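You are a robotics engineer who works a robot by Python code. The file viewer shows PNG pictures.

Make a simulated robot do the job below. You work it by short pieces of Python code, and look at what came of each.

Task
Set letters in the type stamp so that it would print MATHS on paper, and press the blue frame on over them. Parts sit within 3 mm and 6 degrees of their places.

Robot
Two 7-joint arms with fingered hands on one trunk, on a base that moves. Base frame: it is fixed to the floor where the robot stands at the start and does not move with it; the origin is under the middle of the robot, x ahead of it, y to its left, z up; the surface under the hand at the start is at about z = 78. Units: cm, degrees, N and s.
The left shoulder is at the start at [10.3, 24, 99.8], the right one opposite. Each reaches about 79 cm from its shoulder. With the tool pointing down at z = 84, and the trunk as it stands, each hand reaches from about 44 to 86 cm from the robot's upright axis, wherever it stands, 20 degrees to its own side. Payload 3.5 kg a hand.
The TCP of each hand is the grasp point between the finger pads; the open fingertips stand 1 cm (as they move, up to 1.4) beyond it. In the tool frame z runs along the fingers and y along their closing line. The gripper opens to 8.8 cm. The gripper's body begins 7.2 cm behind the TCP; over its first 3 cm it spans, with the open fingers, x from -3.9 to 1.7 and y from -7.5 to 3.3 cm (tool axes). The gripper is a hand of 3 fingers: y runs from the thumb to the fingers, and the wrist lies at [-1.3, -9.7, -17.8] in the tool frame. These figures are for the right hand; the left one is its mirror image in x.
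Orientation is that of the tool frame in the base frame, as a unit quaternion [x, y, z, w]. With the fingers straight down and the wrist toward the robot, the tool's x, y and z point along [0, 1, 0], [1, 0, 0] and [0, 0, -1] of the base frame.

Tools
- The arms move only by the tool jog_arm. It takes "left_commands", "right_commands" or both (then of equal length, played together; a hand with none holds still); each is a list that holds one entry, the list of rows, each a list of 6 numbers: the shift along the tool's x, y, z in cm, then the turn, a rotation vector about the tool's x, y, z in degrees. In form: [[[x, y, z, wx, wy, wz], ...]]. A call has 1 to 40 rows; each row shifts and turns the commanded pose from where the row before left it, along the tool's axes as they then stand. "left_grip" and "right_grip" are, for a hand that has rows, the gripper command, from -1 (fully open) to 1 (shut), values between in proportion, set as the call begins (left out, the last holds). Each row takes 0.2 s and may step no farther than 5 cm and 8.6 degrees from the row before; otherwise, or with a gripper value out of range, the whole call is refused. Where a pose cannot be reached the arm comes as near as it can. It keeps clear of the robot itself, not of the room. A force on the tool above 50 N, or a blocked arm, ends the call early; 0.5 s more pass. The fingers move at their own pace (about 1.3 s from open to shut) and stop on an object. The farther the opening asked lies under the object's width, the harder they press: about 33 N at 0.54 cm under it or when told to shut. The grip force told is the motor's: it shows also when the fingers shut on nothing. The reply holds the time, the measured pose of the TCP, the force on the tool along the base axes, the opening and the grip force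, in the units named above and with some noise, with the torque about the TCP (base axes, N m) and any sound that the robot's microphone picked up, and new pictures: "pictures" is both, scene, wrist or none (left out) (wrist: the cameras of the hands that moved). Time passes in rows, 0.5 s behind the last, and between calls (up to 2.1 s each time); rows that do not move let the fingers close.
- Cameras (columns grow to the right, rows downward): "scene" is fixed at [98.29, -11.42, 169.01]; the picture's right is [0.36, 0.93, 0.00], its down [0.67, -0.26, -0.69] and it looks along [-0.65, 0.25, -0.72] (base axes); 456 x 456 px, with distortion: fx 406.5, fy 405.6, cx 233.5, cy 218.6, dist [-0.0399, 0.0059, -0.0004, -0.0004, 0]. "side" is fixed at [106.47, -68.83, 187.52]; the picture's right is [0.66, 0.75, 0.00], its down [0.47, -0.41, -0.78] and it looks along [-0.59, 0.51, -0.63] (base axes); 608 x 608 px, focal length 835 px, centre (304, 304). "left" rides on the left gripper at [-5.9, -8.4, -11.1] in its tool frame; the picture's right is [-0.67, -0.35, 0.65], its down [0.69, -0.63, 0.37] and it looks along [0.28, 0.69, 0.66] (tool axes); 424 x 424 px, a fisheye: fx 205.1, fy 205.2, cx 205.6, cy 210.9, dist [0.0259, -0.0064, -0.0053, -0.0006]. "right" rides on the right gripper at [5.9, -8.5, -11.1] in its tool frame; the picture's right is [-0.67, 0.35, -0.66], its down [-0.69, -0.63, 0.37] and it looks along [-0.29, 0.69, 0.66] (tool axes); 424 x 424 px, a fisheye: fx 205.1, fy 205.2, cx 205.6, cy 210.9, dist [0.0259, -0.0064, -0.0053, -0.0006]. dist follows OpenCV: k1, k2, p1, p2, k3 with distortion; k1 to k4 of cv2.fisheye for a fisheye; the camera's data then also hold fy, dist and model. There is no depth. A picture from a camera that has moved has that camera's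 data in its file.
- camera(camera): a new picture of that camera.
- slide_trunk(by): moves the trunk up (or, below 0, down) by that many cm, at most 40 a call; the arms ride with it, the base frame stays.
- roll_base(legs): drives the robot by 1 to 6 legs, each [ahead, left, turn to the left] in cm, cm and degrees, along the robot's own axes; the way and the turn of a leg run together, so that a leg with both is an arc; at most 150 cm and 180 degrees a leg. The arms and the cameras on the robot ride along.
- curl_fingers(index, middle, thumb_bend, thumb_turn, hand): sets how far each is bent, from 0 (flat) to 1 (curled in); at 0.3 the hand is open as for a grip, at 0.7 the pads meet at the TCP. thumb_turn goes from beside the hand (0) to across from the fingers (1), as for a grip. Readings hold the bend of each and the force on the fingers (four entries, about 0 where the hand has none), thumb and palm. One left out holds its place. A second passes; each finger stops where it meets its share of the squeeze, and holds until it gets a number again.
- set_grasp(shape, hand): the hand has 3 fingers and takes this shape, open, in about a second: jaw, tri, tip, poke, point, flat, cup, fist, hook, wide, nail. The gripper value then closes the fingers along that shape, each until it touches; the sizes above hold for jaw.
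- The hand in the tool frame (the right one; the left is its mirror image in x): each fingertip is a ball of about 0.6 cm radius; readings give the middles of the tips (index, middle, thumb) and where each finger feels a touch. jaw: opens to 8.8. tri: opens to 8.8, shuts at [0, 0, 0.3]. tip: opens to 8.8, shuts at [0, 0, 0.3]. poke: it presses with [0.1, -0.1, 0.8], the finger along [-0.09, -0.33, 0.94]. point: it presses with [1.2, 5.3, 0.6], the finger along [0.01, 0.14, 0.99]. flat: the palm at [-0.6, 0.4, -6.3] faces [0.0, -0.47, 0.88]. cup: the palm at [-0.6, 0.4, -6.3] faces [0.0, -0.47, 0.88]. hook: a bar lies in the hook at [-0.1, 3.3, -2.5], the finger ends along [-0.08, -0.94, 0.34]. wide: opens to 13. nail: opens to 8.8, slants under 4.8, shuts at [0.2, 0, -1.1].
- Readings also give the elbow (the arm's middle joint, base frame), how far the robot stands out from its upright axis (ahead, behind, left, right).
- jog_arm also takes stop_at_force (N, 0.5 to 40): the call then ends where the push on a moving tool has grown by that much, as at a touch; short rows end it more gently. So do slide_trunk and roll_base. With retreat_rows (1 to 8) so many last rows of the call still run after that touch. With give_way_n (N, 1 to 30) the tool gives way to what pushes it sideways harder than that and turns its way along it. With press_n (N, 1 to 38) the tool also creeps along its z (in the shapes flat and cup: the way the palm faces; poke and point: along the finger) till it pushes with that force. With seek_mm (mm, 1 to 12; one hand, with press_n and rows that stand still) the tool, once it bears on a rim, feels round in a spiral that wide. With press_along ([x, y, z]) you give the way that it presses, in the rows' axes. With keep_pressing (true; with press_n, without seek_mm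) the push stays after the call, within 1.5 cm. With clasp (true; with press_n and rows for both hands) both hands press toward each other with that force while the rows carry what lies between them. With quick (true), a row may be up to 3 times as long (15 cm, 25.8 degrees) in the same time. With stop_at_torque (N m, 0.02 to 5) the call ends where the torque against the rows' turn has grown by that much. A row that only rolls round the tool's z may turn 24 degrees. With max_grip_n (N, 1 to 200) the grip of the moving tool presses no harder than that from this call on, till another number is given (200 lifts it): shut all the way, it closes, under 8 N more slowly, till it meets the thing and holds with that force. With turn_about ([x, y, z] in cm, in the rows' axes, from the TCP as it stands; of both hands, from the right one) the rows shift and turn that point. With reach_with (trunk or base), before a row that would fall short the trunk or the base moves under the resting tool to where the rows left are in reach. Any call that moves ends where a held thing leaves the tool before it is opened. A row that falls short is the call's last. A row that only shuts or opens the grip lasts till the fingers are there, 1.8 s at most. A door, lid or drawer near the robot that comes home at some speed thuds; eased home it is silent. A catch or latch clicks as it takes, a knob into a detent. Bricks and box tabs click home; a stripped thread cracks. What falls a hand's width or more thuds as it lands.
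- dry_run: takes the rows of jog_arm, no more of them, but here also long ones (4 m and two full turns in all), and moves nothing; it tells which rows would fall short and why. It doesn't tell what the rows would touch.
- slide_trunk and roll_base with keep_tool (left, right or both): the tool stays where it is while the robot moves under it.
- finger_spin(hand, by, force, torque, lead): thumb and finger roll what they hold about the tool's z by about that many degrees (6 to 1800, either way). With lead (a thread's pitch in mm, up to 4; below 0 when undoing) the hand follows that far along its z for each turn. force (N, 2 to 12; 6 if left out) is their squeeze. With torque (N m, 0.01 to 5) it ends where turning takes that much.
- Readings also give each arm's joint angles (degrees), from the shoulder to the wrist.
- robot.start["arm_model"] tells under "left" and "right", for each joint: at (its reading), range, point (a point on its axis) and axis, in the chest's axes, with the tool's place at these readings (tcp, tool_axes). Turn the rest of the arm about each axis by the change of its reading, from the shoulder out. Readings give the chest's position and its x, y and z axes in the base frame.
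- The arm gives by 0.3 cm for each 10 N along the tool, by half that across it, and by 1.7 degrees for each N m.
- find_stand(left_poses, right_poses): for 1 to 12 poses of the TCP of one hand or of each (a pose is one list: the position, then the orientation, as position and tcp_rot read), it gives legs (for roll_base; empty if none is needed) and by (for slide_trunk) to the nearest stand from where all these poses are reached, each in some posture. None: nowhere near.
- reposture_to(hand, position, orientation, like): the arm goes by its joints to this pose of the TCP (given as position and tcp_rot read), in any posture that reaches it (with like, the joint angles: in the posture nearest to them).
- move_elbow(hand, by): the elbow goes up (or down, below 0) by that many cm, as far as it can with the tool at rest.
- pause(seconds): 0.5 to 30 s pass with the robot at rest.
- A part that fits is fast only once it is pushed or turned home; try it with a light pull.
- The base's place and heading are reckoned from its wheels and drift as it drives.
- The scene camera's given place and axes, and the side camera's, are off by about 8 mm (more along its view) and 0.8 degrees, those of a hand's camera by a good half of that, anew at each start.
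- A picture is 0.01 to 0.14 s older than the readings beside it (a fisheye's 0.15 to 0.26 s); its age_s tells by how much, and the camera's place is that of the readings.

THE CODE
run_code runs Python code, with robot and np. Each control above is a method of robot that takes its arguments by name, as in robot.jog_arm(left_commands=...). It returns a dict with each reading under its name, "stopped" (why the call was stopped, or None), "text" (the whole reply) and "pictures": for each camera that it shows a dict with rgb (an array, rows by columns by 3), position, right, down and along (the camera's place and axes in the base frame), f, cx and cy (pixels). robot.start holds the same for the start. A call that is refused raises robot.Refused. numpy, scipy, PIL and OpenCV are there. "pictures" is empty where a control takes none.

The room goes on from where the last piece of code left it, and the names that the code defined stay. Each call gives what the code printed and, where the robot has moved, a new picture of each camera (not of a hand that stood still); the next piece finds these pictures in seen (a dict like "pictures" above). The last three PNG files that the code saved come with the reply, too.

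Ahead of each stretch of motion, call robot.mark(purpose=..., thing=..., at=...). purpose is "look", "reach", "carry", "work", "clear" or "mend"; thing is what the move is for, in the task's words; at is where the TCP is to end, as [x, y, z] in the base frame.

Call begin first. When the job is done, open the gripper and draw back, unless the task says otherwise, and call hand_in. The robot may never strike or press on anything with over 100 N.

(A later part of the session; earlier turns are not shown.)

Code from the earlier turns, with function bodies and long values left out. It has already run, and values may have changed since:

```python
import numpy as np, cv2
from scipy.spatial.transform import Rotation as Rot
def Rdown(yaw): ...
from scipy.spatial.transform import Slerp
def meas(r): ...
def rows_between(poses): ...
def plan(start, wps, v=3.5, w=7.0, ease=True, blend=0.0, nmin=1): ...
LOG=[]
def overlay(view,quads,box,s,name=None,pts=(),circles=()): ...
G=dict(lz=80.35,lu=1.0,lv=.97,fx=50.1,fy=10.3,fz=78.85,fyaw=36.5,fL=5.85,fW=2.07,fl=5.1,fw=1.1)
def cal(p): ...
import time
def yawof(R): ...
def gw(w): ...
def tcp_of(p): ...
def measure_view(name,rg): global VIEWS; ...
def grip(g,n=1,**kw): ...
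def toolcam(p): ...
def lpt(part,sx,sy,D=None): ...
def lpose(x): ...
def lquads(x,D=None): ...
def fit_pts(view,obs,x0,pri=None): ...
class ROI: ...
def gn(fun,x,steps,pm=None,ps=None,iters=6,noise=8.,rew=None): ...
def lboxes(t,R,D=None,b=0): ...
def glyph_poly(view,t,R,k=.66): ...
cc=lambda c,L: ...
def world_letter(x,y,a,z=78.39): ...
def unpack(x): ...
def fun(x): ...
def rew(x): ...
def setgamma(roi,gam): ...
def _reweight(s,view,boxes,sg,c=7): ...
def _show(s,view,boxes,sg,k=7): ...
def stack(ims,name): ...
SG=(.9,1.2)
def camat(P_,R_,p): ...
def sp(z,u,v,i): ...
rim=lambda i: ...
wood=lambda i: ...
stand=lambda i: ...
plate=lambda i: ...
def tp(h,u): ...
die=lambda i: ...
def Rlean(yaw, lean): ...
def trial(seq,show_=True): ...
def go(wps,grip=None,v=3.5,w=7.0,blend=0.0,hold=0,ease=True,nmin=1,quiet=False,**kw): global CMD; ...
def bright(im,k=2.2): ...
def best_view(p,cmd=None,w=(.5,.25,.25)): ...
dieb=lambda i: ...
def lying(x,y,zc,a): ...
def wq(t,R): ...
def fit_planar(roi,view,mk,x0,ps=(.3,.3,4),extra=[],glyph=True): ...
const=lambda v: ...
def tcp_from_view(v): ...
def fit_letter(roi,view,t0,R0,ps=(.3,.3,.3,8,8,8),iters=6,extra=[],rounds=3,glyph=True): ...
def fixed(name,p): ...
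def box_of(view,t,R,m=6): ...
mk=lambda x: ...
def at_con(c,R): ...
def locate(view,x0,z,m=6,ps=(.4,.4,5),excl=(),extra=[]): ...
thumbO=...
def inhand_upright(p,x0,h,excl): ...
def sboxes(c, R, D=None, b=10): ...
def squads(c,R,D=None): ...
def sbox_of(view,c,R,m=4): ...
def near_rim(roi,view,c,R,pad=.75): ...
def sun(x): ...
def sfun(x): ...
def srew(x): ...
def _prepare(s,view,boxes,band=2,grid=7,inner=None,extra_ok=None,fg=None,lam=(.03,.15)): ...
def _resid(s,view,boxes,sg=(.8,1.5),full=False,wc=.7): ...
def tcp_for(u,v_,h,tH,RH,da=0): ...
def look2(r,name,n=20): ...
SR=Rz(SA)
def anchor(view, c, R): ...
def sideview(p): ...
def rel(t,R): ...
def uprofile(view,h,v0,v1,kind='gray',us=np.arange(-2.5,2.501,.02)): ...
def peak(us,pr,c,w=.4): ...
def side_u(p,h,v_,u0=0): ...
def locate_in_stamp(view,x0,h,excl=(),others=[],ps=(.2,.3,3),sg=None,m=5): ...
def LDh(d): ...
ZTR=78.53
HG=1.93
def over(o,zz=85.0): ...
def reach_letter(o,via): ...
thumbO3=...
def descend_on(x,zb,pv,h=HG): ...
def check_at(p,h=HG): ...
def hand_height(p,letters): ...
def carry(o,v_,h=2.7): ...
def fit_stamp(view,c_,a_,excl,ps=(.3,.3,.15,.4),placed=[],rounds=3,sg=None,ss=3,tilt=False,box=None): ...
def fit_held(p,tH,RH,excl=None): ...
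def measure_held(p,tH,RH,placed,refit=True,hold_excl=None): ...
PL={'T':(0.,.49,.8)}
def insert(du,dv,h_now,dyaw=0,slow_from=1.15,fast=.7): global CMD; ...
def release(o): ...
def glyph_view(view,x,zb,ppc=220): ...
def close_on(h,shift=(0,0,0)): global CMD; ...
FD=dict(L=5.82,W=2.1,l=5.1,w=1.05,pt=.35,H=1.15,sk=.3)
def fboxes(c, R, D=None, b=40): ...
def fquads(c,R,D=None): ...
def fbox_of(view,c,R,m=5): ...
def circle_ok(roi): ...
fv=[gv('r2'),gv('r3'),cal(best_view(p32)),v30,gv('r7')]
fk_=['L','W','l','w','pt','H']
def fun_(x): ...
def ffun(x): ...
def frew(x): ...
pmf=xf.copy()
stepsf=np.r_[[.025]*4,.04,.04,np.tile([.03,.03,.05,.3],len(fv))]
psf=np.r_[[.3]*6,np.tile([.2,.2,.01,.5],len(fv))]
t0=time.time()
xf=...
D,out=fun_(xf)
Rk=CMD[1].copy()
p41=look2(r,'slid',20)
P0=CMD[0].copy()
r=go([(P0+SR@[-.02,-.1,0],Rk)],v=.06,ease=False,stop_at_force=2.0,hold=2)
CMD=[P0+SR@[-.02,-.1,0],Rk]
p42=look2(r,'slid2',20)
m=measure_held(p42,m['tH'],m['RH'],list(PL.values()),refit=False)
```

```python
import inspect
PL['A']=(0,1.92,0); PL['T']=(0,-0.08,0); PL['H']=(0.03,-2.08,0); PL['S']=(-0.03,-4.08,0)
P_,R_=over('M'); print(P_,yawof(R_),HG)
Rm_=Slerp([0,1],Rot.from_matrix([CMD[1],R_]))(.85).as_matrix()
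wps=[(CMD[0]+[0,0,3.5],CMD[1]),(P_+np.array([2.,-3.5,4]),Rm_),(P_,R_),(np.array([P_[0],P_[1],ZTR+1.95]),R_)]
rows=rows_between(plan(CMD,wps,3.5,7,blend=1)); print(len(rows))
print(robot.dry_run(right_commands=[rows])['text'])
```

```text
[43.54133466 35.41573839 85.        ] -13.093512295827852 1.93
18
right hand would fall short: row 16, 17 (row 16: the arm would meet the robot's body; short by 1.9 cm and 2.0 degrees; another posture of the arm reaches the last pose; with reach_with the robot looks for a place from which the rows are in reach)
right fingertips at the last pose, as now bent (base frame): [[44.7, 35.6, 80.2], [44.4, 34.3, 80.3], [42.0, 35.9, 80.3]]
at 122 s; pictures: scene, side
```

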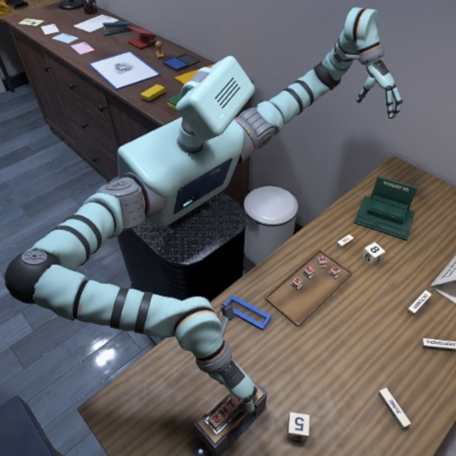

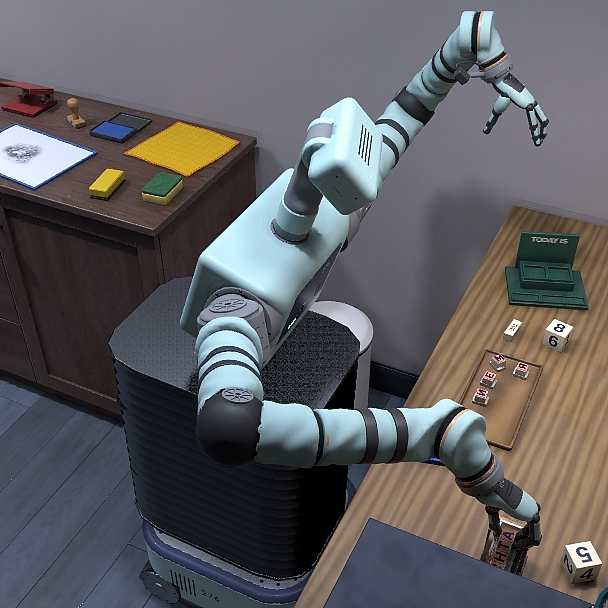

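```python
r=LOG[-1]['reading']
def dry_M(yaw,lean=0,tilt=0,via=(2.,-3.5,4),zend=ZTR+1.9):
    R_=Rlean(yaw,lean)@Rot.from_euler('x',tilt,degrees=True).as_matrix(); P_=np.array([43.54,35.42,85.])
    Rm_=Slerp([0,1],Rot.from_matrix([CMD[1],R_]))(.85).as_matrix()
    wps=[(CMD[0]+[0,0,3.5],CMD[1]),(P_+np.array(via),Rm_),(P_,R_),(np.array([P_[0],P_[1],zend]),R_)]
    rows=rows_between(plan(CMD,wps,3.5,7,blend=1))
    return robot.dry_run(right_commands=[rows])['text'].split('\n')[0]
for yaw,lean,tilt in [(-13,0,0),(-8,0,0),(-3,0,0),(-13,5,0),(-13,-5,0),(-13,10,0),(-13,-10,0),(-13,0,5),(-13,0,-5)]:
    print(yaw,lean,tilt,dry_M(yaw,lean,tilt)[:170])
```

```text
-13 0 0 right hand would fall short: row 16, 17, 18 (row 16: the arm would meet the robot's body; short by 2.0 cm and 2.0 degrees; another posture of the arm reaches the last pos
-8 0 0 every row is in reach
-3 0 0 every row is in reach
-13 5 0 right hand would fall short: row 16 (row 16: the arm would meet the robot's body; short by 3.0 cm and 3.0 degrees; another posture of the arm reaches the last pose; with 
-13 -5 0 right hand would fall short: row 16, 17, 18 (row 16: the arm would meet the robot's body; short by 2.1 cm and 2.0 degrees; another posture of the arm reaches the last pos
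-13 10 0 right hand would fall short: row 15, 16 (row 15: the arm would meet the robot's body; short by 1.0 cm and 1.0 degrees; the last pose is in reach with the trunk moved by 5
-13 -10 0 right hand would fall short: row 16, 17, 18 (row 16: the arm would meet the robot's body; short by 1.0 cm and 1.0 degrees; another posture of the arm reaches the last pos
-13 0 5 every row is in reach
-13 0 -5 right hand would fall short: row 15, 16, 17, 18 (row 15: the arm would meet the robot's body; short by 1.0 cm and 1.0 degrees; another posture of the arm reaches the last
at 122 s; pictures: scene, side
```

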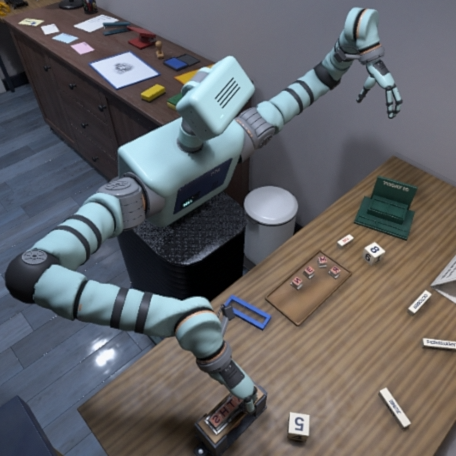

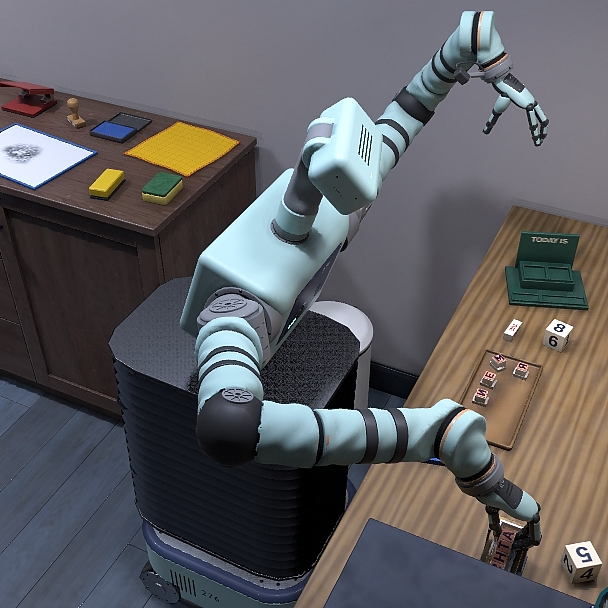

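```python
for yaw in (-11,-10,-9): print(yaw,dry_M(yaw,zend=ZTR+1.7)[:100])
release('A')
YM=-8.0
P_=np.array([G['Mx'],G['My']+.1,85.])+Rdown(YM)@[.2,0,0]; R_=Rdown(YM)
robot.mark(purpose="reach",thing="letter M",at=[round(P_[0],1),round(P_[1],1),round(ZTR+1.95,1)])
Rm_=Slerp([0,1],Rot.from_matrix([CMD[1],R_]))(.85).as_matrix()
wps=[(P_+np.array([2.,-3.5,4]),Rm_),(P_,R_)]
d=robot.dry_run(right_commands=[rows_between(plan(CMD,wps+[(P_-[0,0,4.7],R_)],3.5,7,blend=1))])['text']; print(d[:200])
if 'every row' in d:
    r=go(wps,grip=gw(3.3),blend=1,hold=2)
    p=look2(r,'overM',16)
    v=cal(best_view(p)); x,rms,im=locate(v,[G['Mx'],G['My'],G['Ma']],ZTR,excl=[thumbO3]); print(x,rms)
    stack([im],'a.png') if False else None
    from PIL import Image
    Image.fromarray(np.uint8(np.clip(np.array(im),0,255))).save('a.png')
```

```text
-11 right hand would fall short: row 16, 17, 18 (row 16: the arm would meet the robot's body; short by 1
-10 right hand would fall short: row 16 (row 16: the arm would meet the robot's body; short by 0.8 cm an
-9 every row is in reach
every row is in reach
right fingertips at the last pose, as now bent (base frame): [[45.6, 35.7, 80.0], [45.4, 34.3, 80.0], [41.3, 35.9, 80.1]]
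t 130.1 stopped None pos [43.34 35.54 85.12] cmd [43.52 35.52 85.  ] yaw -8.2 z [ 0.002  0.004 -1.   ] F [-0.4, -0.3, -0.1] w 3.06 gf 0.0
   tips [[0.5, 2.21, 0.39], [-0.92, 2.33, 0.42], [-0.02, -2.29, 0.29]] ff [0.0, 0.0, 0.0, 0.0, 0.1, 0.0] q [129.5, 8.8, -87.1, 82.1, 122.9, -124.3, 173.1] el [44.99, 9.53, 109.23]
   >> right_mean force: [-0.13, 0.06, -0.27]
   >> right joints allow a turn about the tool's z of: [0.0, -200.0]
[ 43.45227858  35.34418511 -13.63154226] 2.3630337997775515
at 130 s; pictures: scene, right, side, a.png
```

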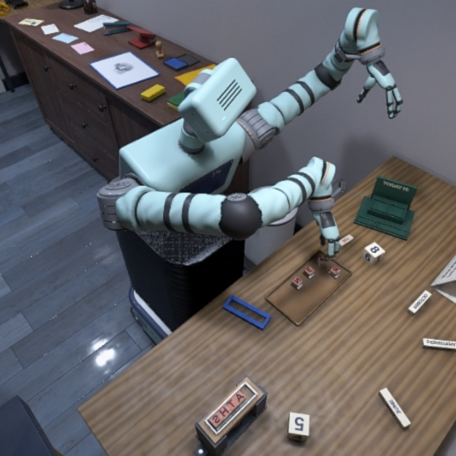

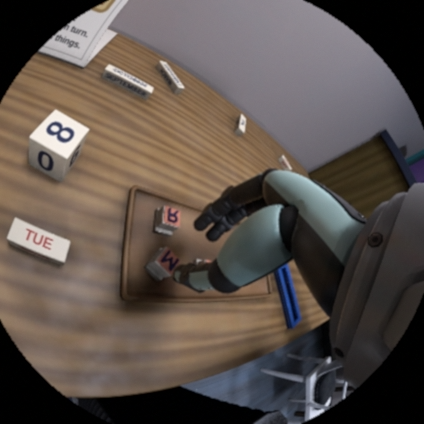

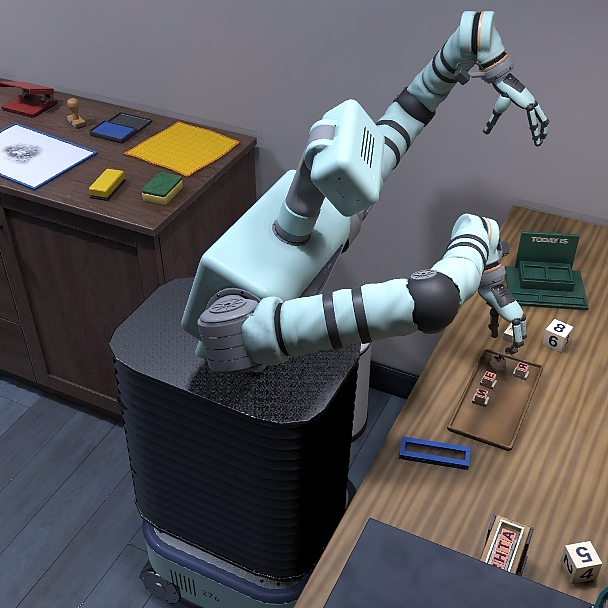

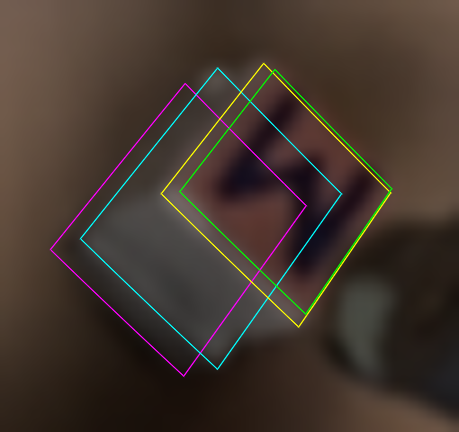

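```python
xM=np.array([x[0],x[1],YM])
R_=Rdown(YM); tgt=np.array([x[0],x[1],ZTR+1.95])+R_@[.2,.05,0]; off=CMD[0]-v['tcp'][0]; print('off',off.round(2))
d=robot.dry_run(right_commands=[rows_between(plan(CMD,[(tgt+off+[0,0,2],R_),(tgt+off,R_)],1.0,7))])['text']; print(d[:200])
if 'every row' in d:
    p=descend_on(xM,ZTR,v,h=1.95)
    try: print(hand_height(p,'R'))
    except Exception as e: print(e)
    v2=cal(best_view(p)); 
    for o in 'R':
        xx,rms,im=locate(v2,[G[o+'x'],G[o+'y'],G[o+'a']],ZTR,excl=[thumbO3]); print(o,xx.round(2),round(rms,1),[round(G[o+k],2) for k in 'xya'])
    xx,rms,vv,(t_,R2)=inhand_upright(p,[-.2,-.05,5],1.95,[thumbO]); print('in hand',xx.round(2),round(rms,1),'z read/cam',meas(p['reading'])[0][2],tcp_of(p)[0][2].round(2))
    k=min(4,110/np.percentile(p['rgb'][230:270,170:215],75)); vv['rgb']=bright(vv['rgb'],max(k,1))
    overlay(vv,wq(t_,R2),(150,195,250,295),9,'a.png')
```

```text
off [ 0.02 -0.01 -0.06]
every row is in reach
right fingertips at the last pose, as now bent (base frame): [[45.8, 35.7, 80.1], [45.7, 34.3, 80.1], [41.2, 35.9, 80.2]]
t 132.6 stopped None pos [43.45 35.56 80.41] cmd [43.55 35.52 80.42] yaw -8.2 z [ 0.002  0.004 -1.   ] F [-0.7, -0.4, 0.2] w 3.06 gf 0.0
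   tips [[0.5, 2.21, 0.39], [-0.92, 2.33, 0.42], [-0.02, -2.29, 0.29]] ff [0.0, 0.1, 0.1, 0.1, 0.0, 0.0] q [125.5, 6.3, -91.0, 81.6, 116.9, -119.2, 172.7] el [45.2, 9.99, 106.78]
   >> right_mean force: [0.2, -0.1, -0.48]
   >> right joints allow a turn about the tool's z of: [0.0, -200.0]
code67:7: RuntimeWarning: invalid value encountered in scalar divide
  k=np.sum((b_-bm)*np.conj(a-am))/np.sum(abs(a-am)**2); hc=v['position'][2]-ZTR-1.6
{'R': [47.75, 36.79, 20.45]} scale nan resid [nan]
(np.float64(nan), np.float64(1.90137779296154))
R [47.75 36.79 20.45] 6.9 [np.float64(47.73), np.float64(36.77), np.float64(18.2)]
in hand [-0.19  0.07  4.56] 2.9 z read/cam 80.41 80.47
at 133 s; pictures: scene, right, side, a.png
```

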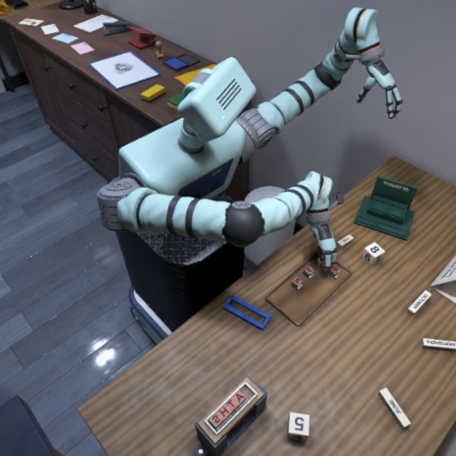

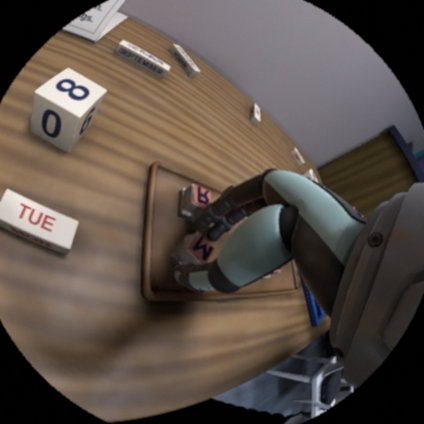

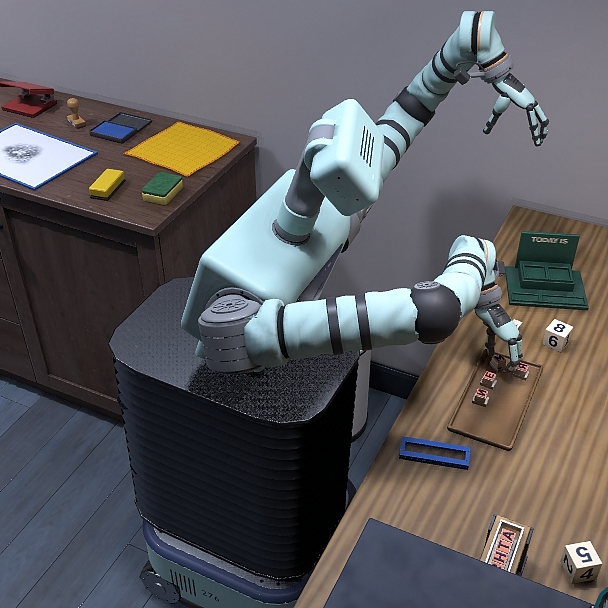

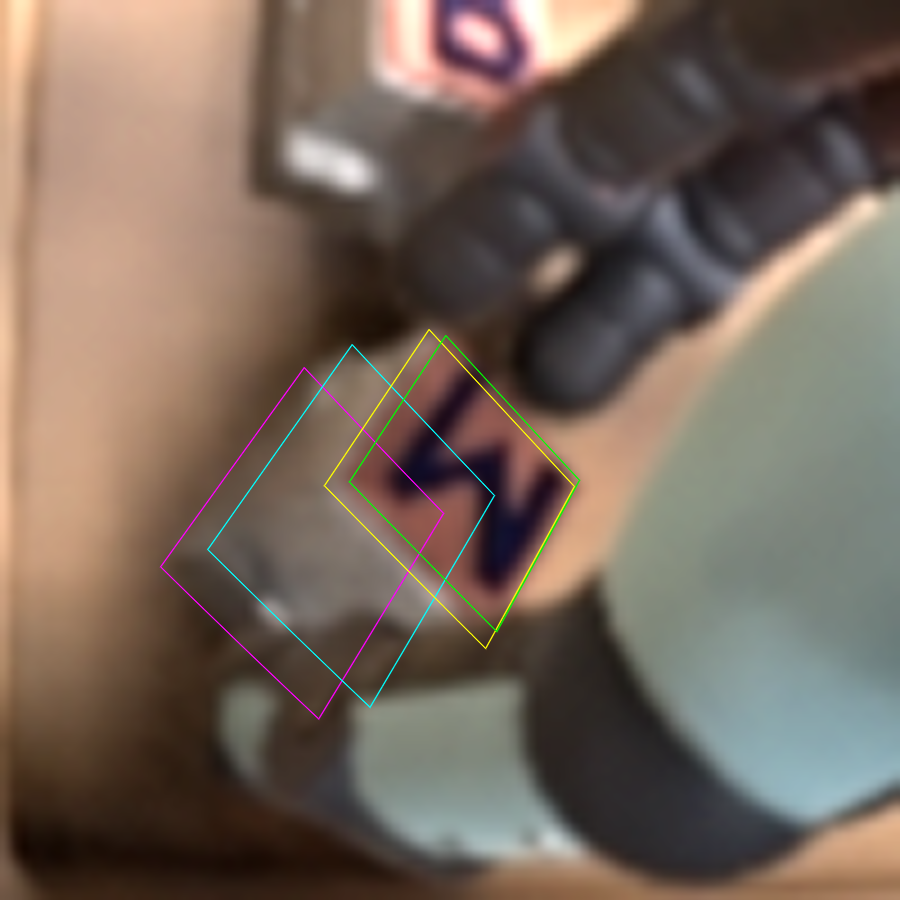

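```python
p,xx,tH,RH=close_on(1.92)
print(tH,yawof(RH) if False else RH.round(3))
```

```text
t 134.2 stopped None pos [43.45 35.57 80.42] cmd [43.55 35.52 80.42] yaw -8.2 z [ 0.002  0.004 -1.   ] F [1.1, -0.4, -1.1] w 1.17 gf 7.1
   tips [[0.62, 1.13, 0.41], [-0.9, 1.11, 0.38], [-0.17, -1.61, 0.3]] ff [6.0, 2.3, 0.0, 0.1, 8.3, 0.0] q [125.6, 6.4, -91.0, 81.6, 116.9, -119.2, 172.7] el [45.2, 9.99, 106.78]
   >> right_mean force: [-0.09, -0.1, -0.11]
   >> right_touch: [[0.69, 0.66, 0.39], [-0.89, 0.81, 0.35], [-0.08, -1.09, 0.28]]
   >> right joints allow a turn about the tool's z of: [0.0, -200.0]
in hand [-0.29 -0.13 -1.38] 1.7
[-0.28715294 -0.12828192  1.92      ] [[ 1.     0.024  0.   ]
 [-0.024  1.    -0.   ]
 [-0.     0.     1.   ]]
at 134 s; pictures: scene, right, side, a.png
```

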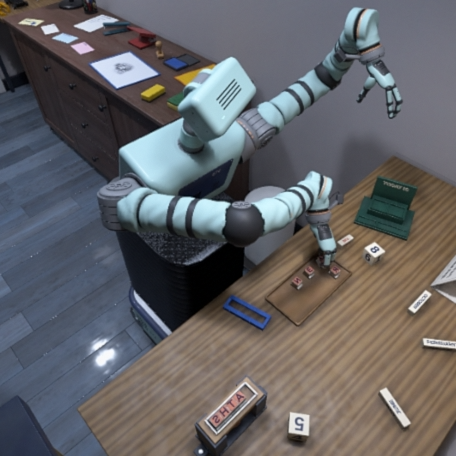

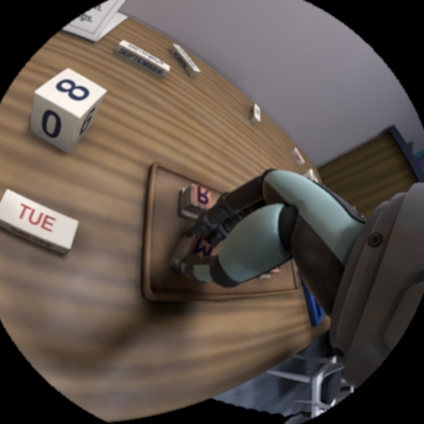

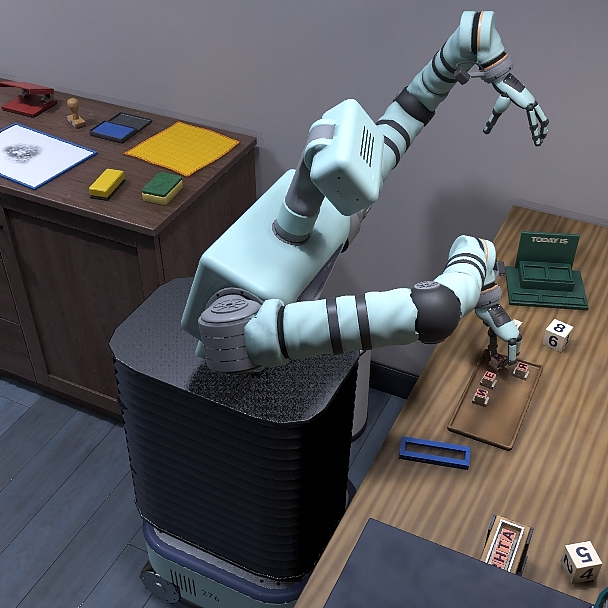

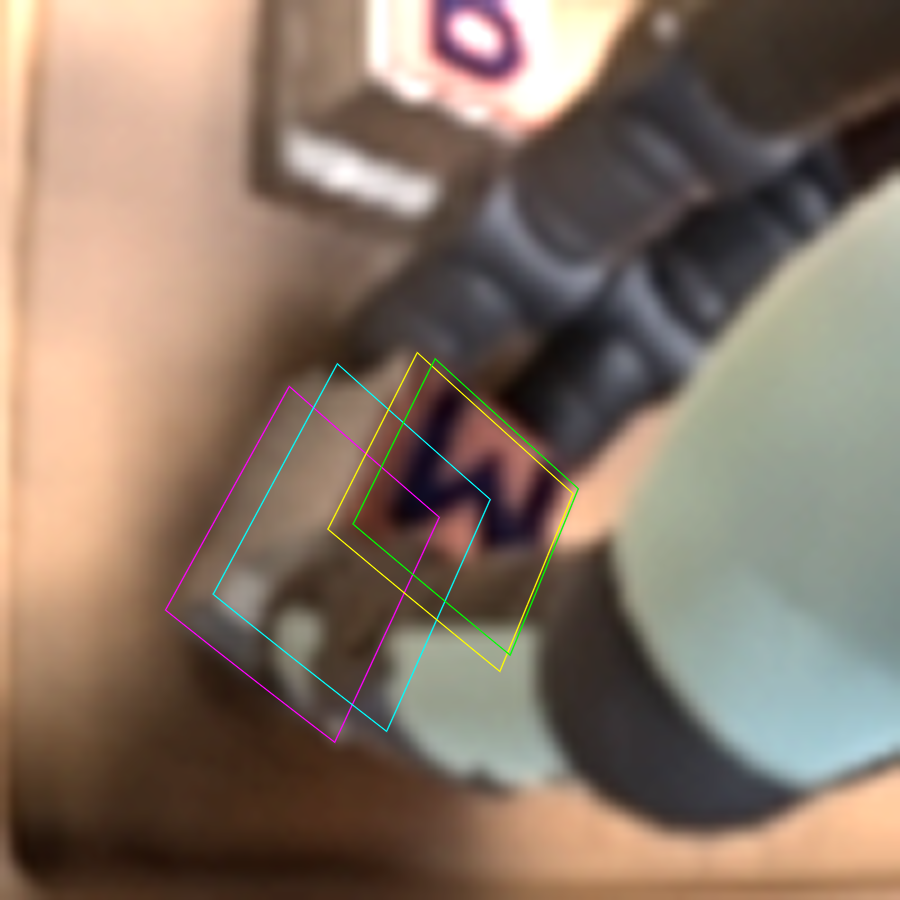

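```python
p=carry('M',4.03,2.8)
m=measure_held(p,tH,RH,list(PL.values()))
print(m['uvh'],m['yaw'])
```

```text
t 138.2 stopped None pos [71.35  2.15 90.76] cmd [71.58  2.29 90.74] yaw 21.5 z [ 0.007 -0.    -1.   ] F [-0.3, -0.1, 0.0] w 1.15 gf 6.9
   tips [[0.62, 1.13, 0.41], [-0.9, 1.11, 0.38], [-0.09, -1.64, 0.27]] ff [5.9, 2.3, 0.0, 0.0, 8.1, 0.0] q [95.2, 84.5, -61.9, 109.0, 96.2, -83.9, 77.8] el [50.96, -28.97, 105.75]
   >> right_mean force: [0.25, -0.06, -0.06]
   >> right_touch: [[0.62, 0.71, 0.4], [-0.94, 0.74, 0.25], [0.0, -1.09, 0.28]]
   >> right joints allow a turn about the tool's z of: [100.0, -110.0]
stamp [73.08 -1.73 86.13] [ 0.12  0.09  0.08 -0.05  0.1  -0.01] 3.6 | letter by pick pose (array([-0.013,  3.924,  2.685]), np.float64(-0.32), array([ 0.39, -0.19]))
  refit [-0.02  0.03 -0.    2.19  1.78  0.17] 5.8 (array([-0.043,  3.955,  2.691]), np.float64(-0.46), array([-1.74,  1.65]))
  side u (np.float64(-0.041), np.float64(1.85))
[-0.04280845  3.95472952  2.69115584] -0.4582632436124671
at 138 s; pictures: scene, right, side, a.png, b.png
```

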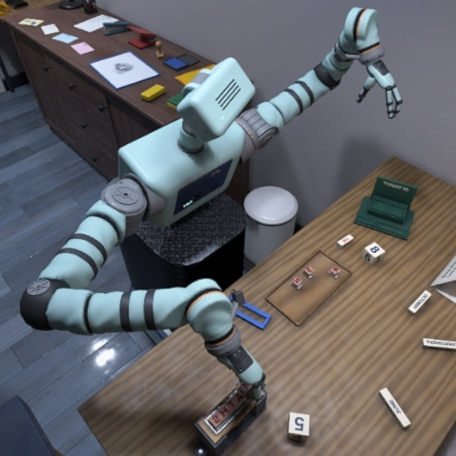

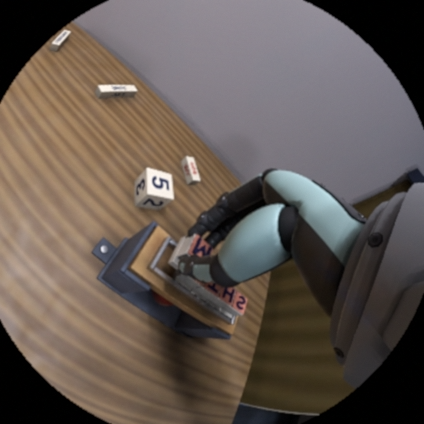

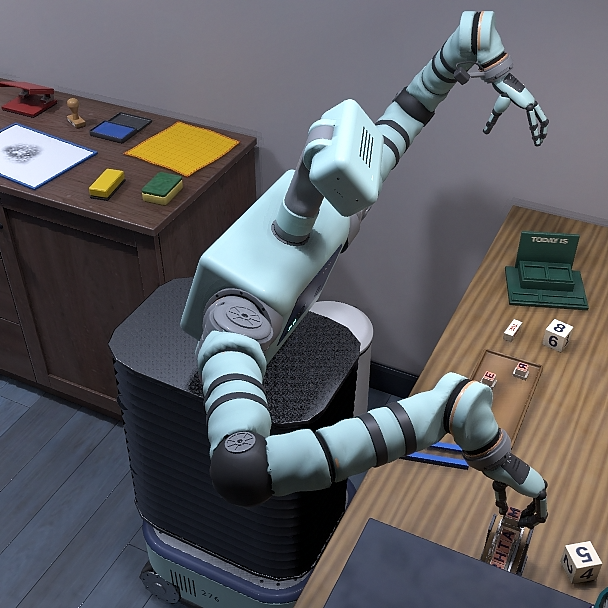

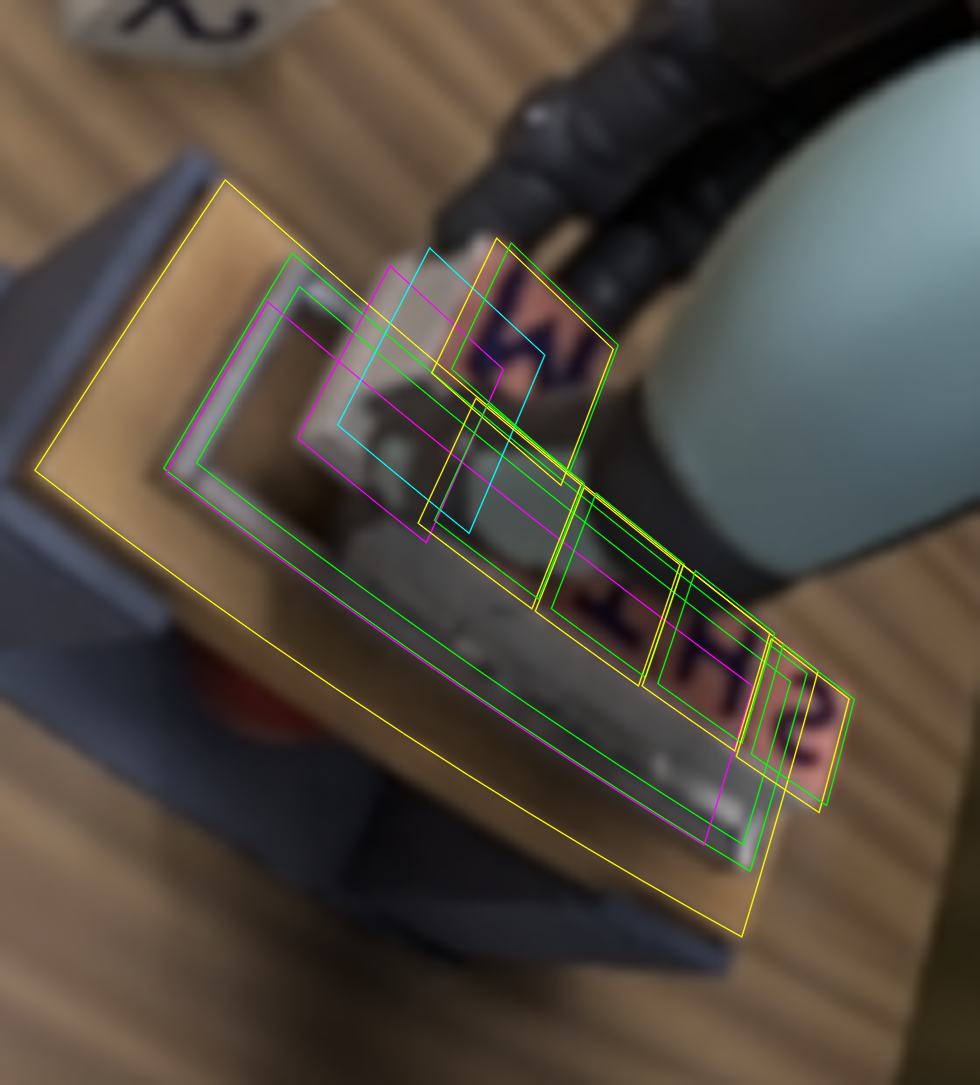

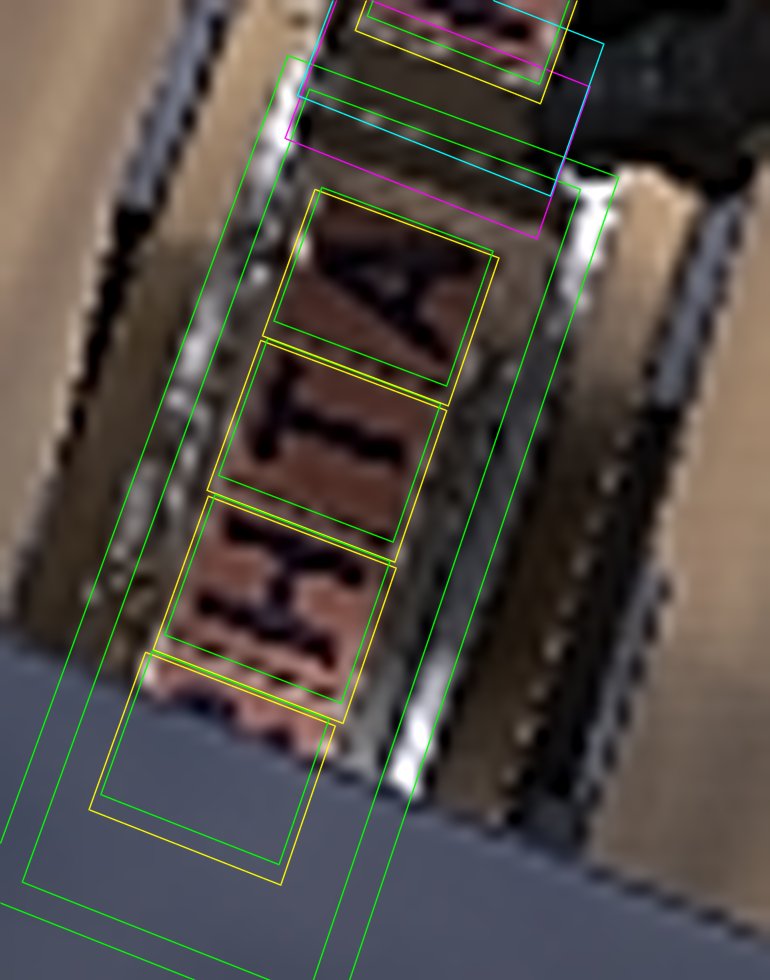

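```python
p=insert(0.03,0.09,2.69,0.4)
m=measure_held(p,tH,RH,list(PL.values()),refit=False)
print(m['uvh'],m['yaw'])
```

```text
t 140.7 stopped stopped in row 4 (right hand): the force on the tool changed by as much as was asked; the commanded pose now lies on the row's line, as far along as the tool got pos [71.42  2.31 88.96] cmd [71.58  2.39 88.96] yaw 22.0 z [-0.002  0.004 -1.   ] F [-1.0, 0.0, 1.6] w 1.19 gf 7.2
   tips [[0.62, 1.13, 0.41], [-0.9, 1.11, 0.38], [-0.09, -1.64, 0.27]] ff [6.1, 2.3, 0.0, 0.1, 8.6, 0.0] q [93.0, 84.0, -62.3, 109.3, 93.9, -81.5, 77.5] el [50.46, -28.78, 105.08]
   >> right_touch: [[0.6, 0.71, 0.36], [-0.88, 0.78, 0.4], [-0.03, -1.23, 0.36]]
   >> right joints allow a turn about the tool's z of: [100.0, -110.0]
   >> stopped in row 4 (right hand): the force on the tool changed by as much as was asked; the commanded pose now lies on the row's line, as far along as the tool got
expected floor at TCP z 88.17 stopped at 88.96
stamp [73.08 -1.74 86.2 ] [ 0.13  0.08  0.15 -0.04  0.09  0.02] 2.9 | letter by pick pose (array([0.03 , 4.094, 0.822]), np.float64(0.15), array([0.08, 0.12]))
  side u (np.float64(-0.006), np.float64(1.86))
[0.0301312  4.09435048 0.82236517] 0.1497573530511643
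at 141 s; pictures: scene, right, side, a.png, b.png
```

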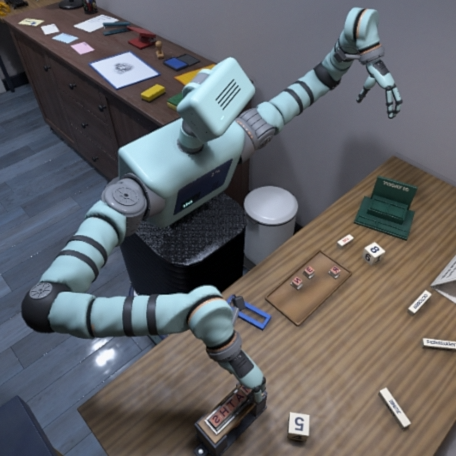

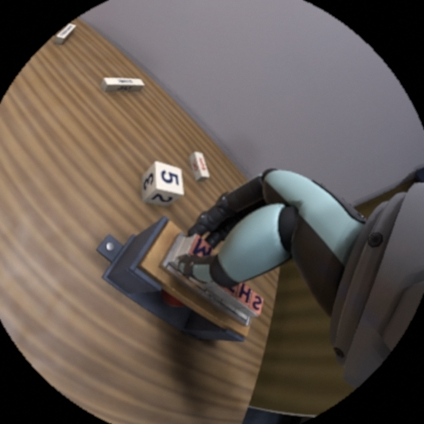

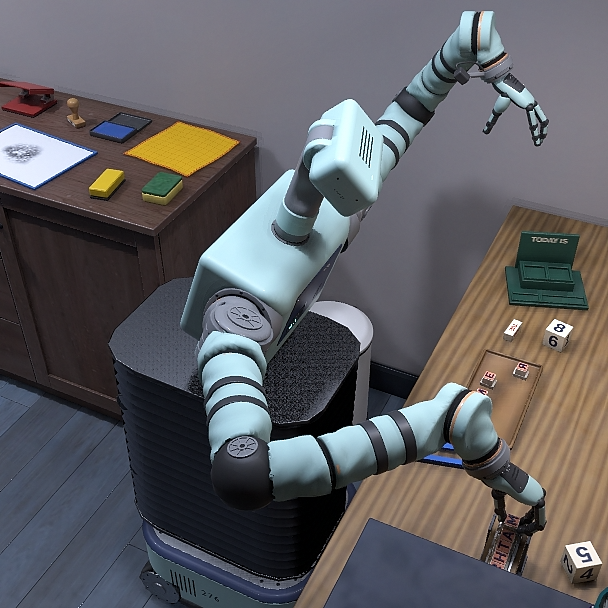

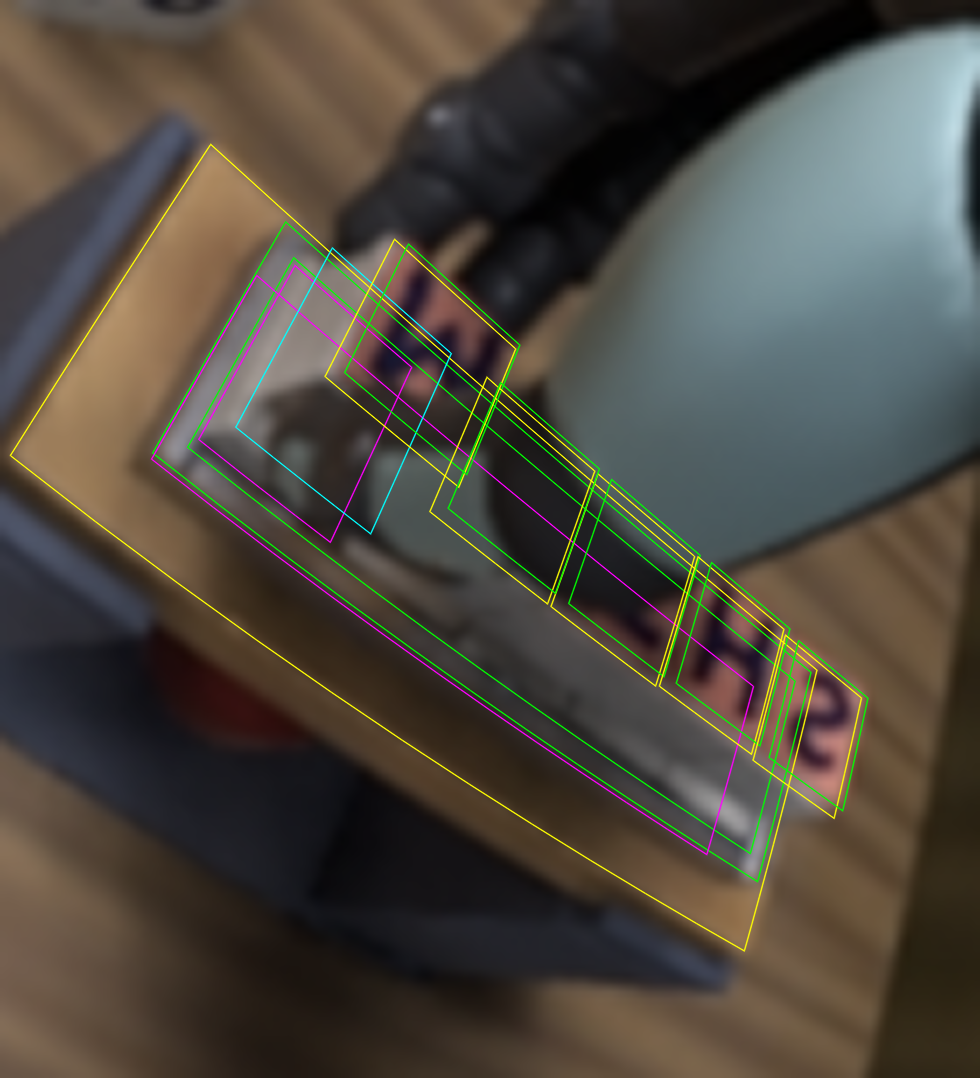

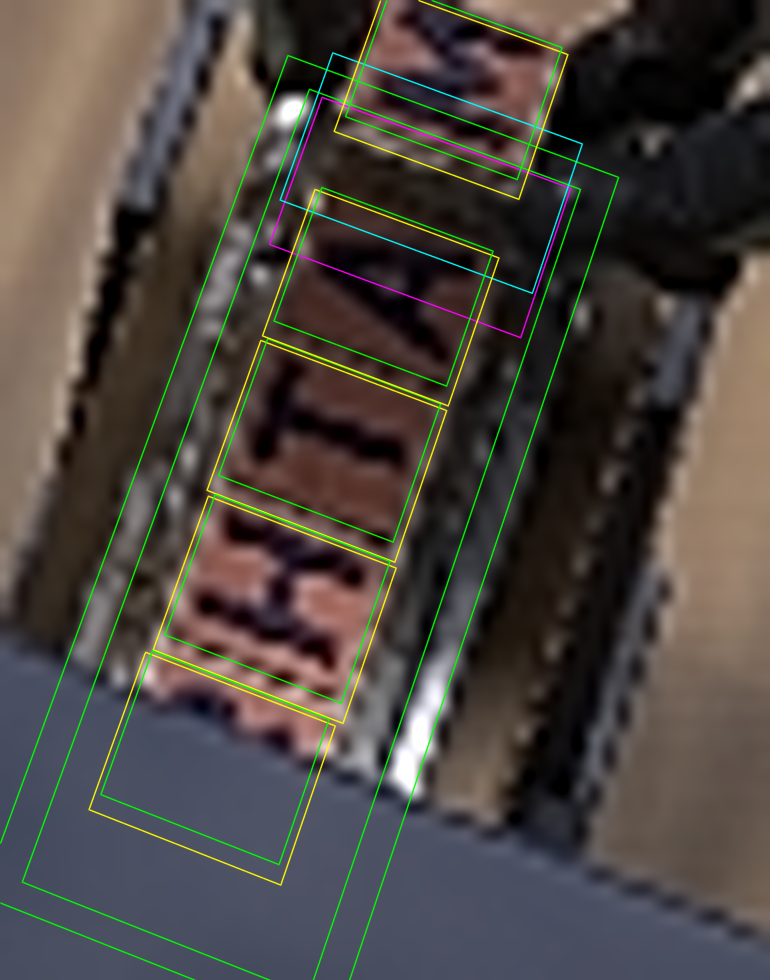

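```python
print(p['reading']['right_wrist_torque'])
P0=CMD[0]+SR@[-0.01,-0.11,0]
r=go([(P0+[0,0,.06],CMD[1])],v=.2,ease=False,quiet=True)
r=go([([P0[0],P0[1],87.9],CMD[1])],v=.17,ease=False,stop_at_force=2.0,hold=2)
z=meas(r)[0][2]; CMD=[np.array([P0[0],P0[1],z]),Rdown(yawof(p['cmd'][1]))]
p=look2(r,'in',20)
m=measure_held(p,tH,RH,list(PL.values()),refit=False)
print(m['uvh'],m['yaw'])
```

```text
[-0.01, -0.04, 0.01]
t 142.6 stopped stopped in row 4 (right hand): the force on the tool changed by as much as was asked; the commanded pose now lies on the row's line, as far along as the tool got pos [71.42  2.02 88.7 ] cmd [71.42  2.02 88.7 ] yaw 22.0 z [-0.002  0.004 -1.   ] F [0.1, -0.7, 0.5] w 1.17 gf 7.0
   tips [[0.5, 1.08, 0.36], [-0.9, 1.11, 0.38], [0.14, -1.44, 0.35]] ff [5.3, 2.5, 0.1, 0.0, 7.6, 0.0] q [92.7, 84.0, -62.2, 109.3, 93.7, -81.3, 77.2] el [51.15, -29.04, 105.33]
   >> right_touch: [[0.62, 0.76, 0.41], [-0.88, 0.72, 0.24], [0.14, -1.0, 0.35]]
   >> right joints allow a turn about the tool's z of: [100.0, -110.0]
   >> stopped in row 4 (right hand): the force on the tool changed by as much as was asked; the commanded pose now lies on the row's line, as far along as the tool got
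stamp [72.99 -1.75 86.15] [ 0.03  0.1   0.1  -0.13  0.22  0.01] 3.0 | letter by pick pose (array([0.077, 3.923, 0.618]), np.float64(0.25), array([ 0.08, -0.  ]))
  side u (np.float64(0.046), np.float64(1.87))
[0.07697485 3.92300302 0.61803533] 0.2501703529214197
at 143 s; pictures: scene, side, a.png, b.png
```

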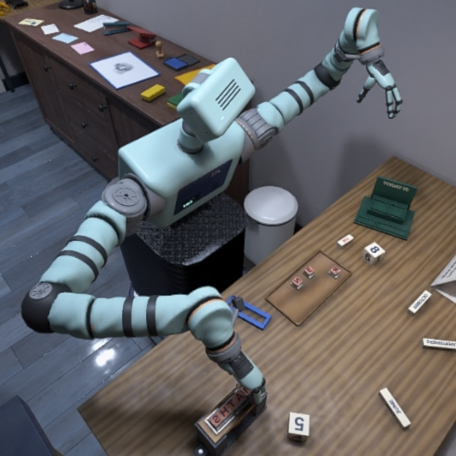

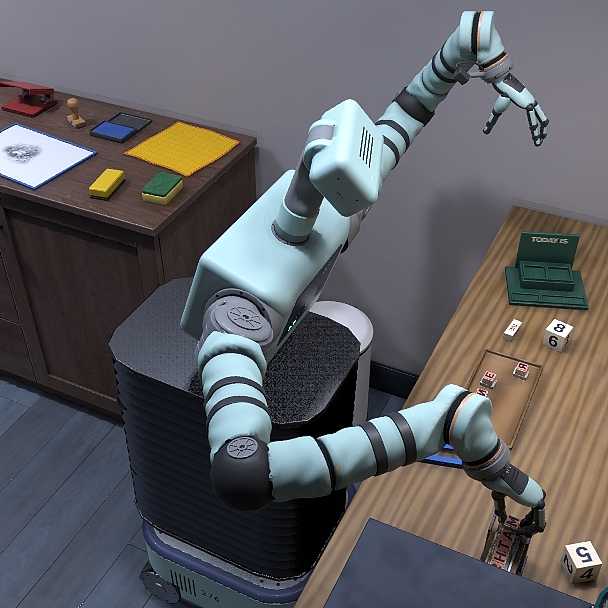

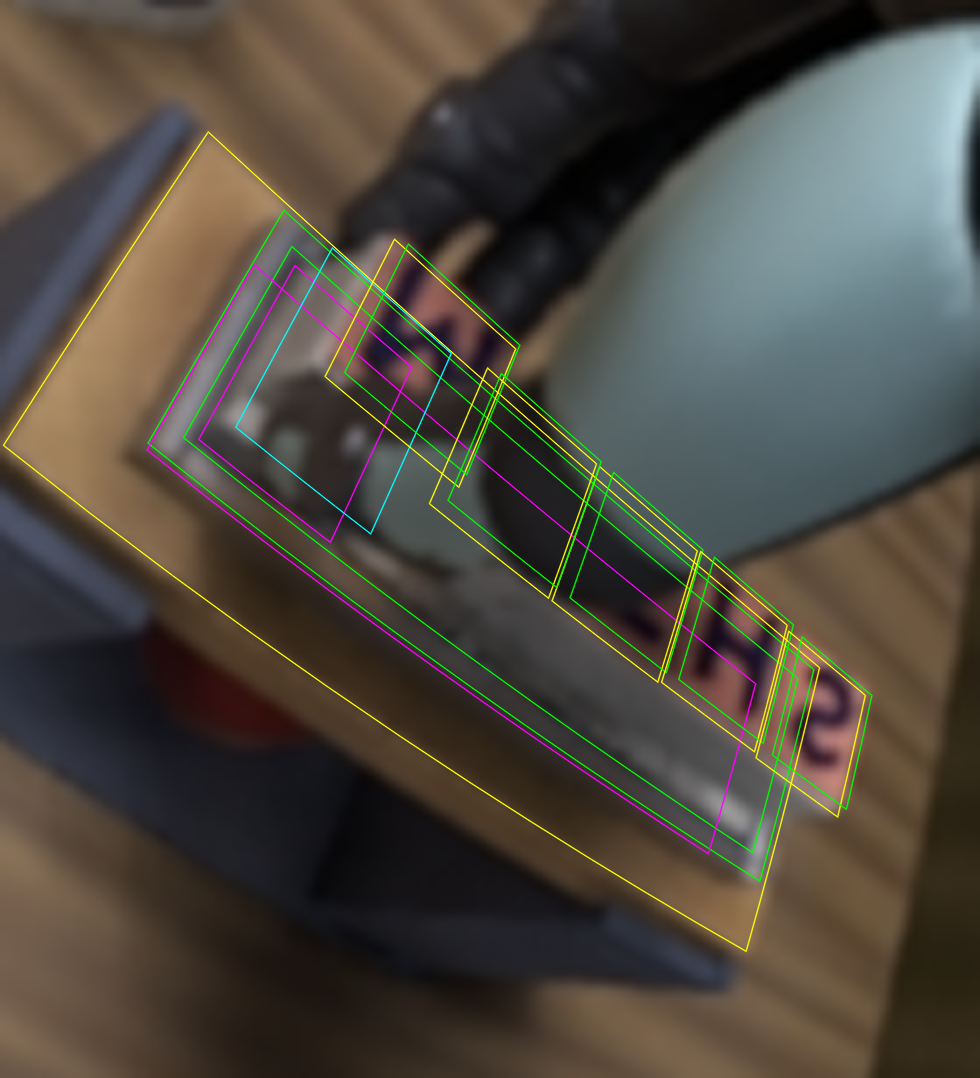

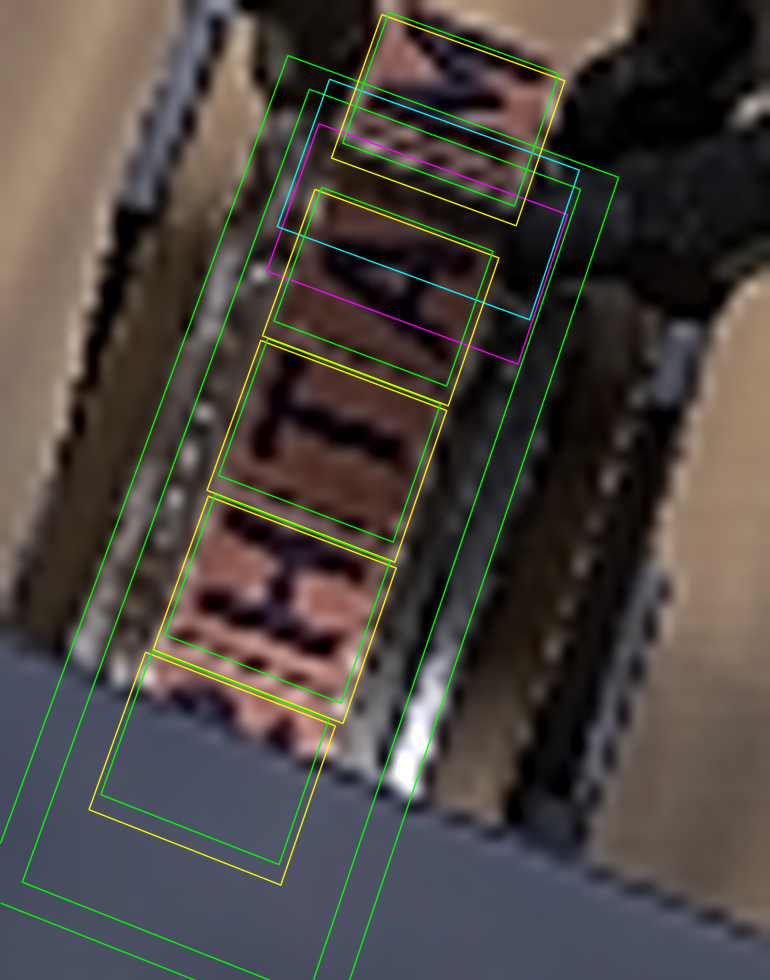

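```python
print(p['reading']['text'][p['reading']['text'].find('right_position'):])
m2=measure_held(p,tH,RH,list(PL.values()),refit=True)
print(m2['uvh'],m2['yaw'])
ims=[]
for q in LOG[-3:]:
    im=np.clip(bright(q['rgb'],1.5),0,255).astype(np.uint8)[215:300,150:235]
    ims.append(np.array(Image.fromarray(im).resize((595,595),Image.BICUBIC)))
Image.fromarray(np.hstack(ims)).save('c.png')
```

```text
right_position: [71.42, 2.02, 88.7]
right_tcp_rot: [0.559, 0.829, 0.001, -0.002]
right_force: [0.1, -0.7, 0.5]
right_wrist_torque: [0.01, 0.03, 0.01]
right_grip_width: 1.17
right_grasp_force: 7.0
right_shape: jaw
right_bend: [0.64, 0.65, 0.63, 1.0]
right_finger forces: [5.3, 2.5, 0.1, 0.0, 7.6, 0.0]
right_fingertips: [[0.5, 1.08, 0.36], [-0.9, 1.11, 0.38], [0.14, -1.44, 0.35]]
right_touch: [[0.62, 0.76, 0.41], [-0.88, 0.72, 0.24], [0.14, -1.0, 0.35]]
right_joint angles: [92.7, 84.0, -62.2, 109.3, 93.7, -81.3, 77.2]
right_elbow: [51.15, -29.04, 105.33]
right joints allow a turn about the tool's z of: [100.0, -110.0]
trunk travel left (down, up): [-9.6, 35.8]
robot x, y, heading: [4.32, 3.91, 22.9]
stands out: [65.7, 25.7, 59.4, 55.1]
chest position: [11.03, 6.79, 100.48]
chest axes: [[0.8683, 0.3674, -0.3334], [-0.3898, 0.9209, -0.0003], [0.3069, 0.1302, 0.9428]]
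stopped in row 4 (right hand): the force on the tool changed by as much as was asked; the commanded pose now lies on the row's line, as far along as the tool got
stamp [72.99 -1.75 86.15] [ 0.03  0.1   0.1  -0.13  0.22  0.01] 3.0 | letter by pick pose (array([0.077, 3.923, 0.618]), np.float64(0.25), array([ 0.08, -0.  ]))
  refit [0.   0.01 0.01 0.49 0.14 2.73] 6.8 (array([0.076, 3.931, 0.612]), np.float64(-2.48), array([-0.4 ,  0.16]))
  side u (np.float64(0.046), np.float64(1.87))
[0.07581178 3.93054    0.61242503] -2.4808901386424944
at 143 s; pictures: a.png, b.png, c.png
```

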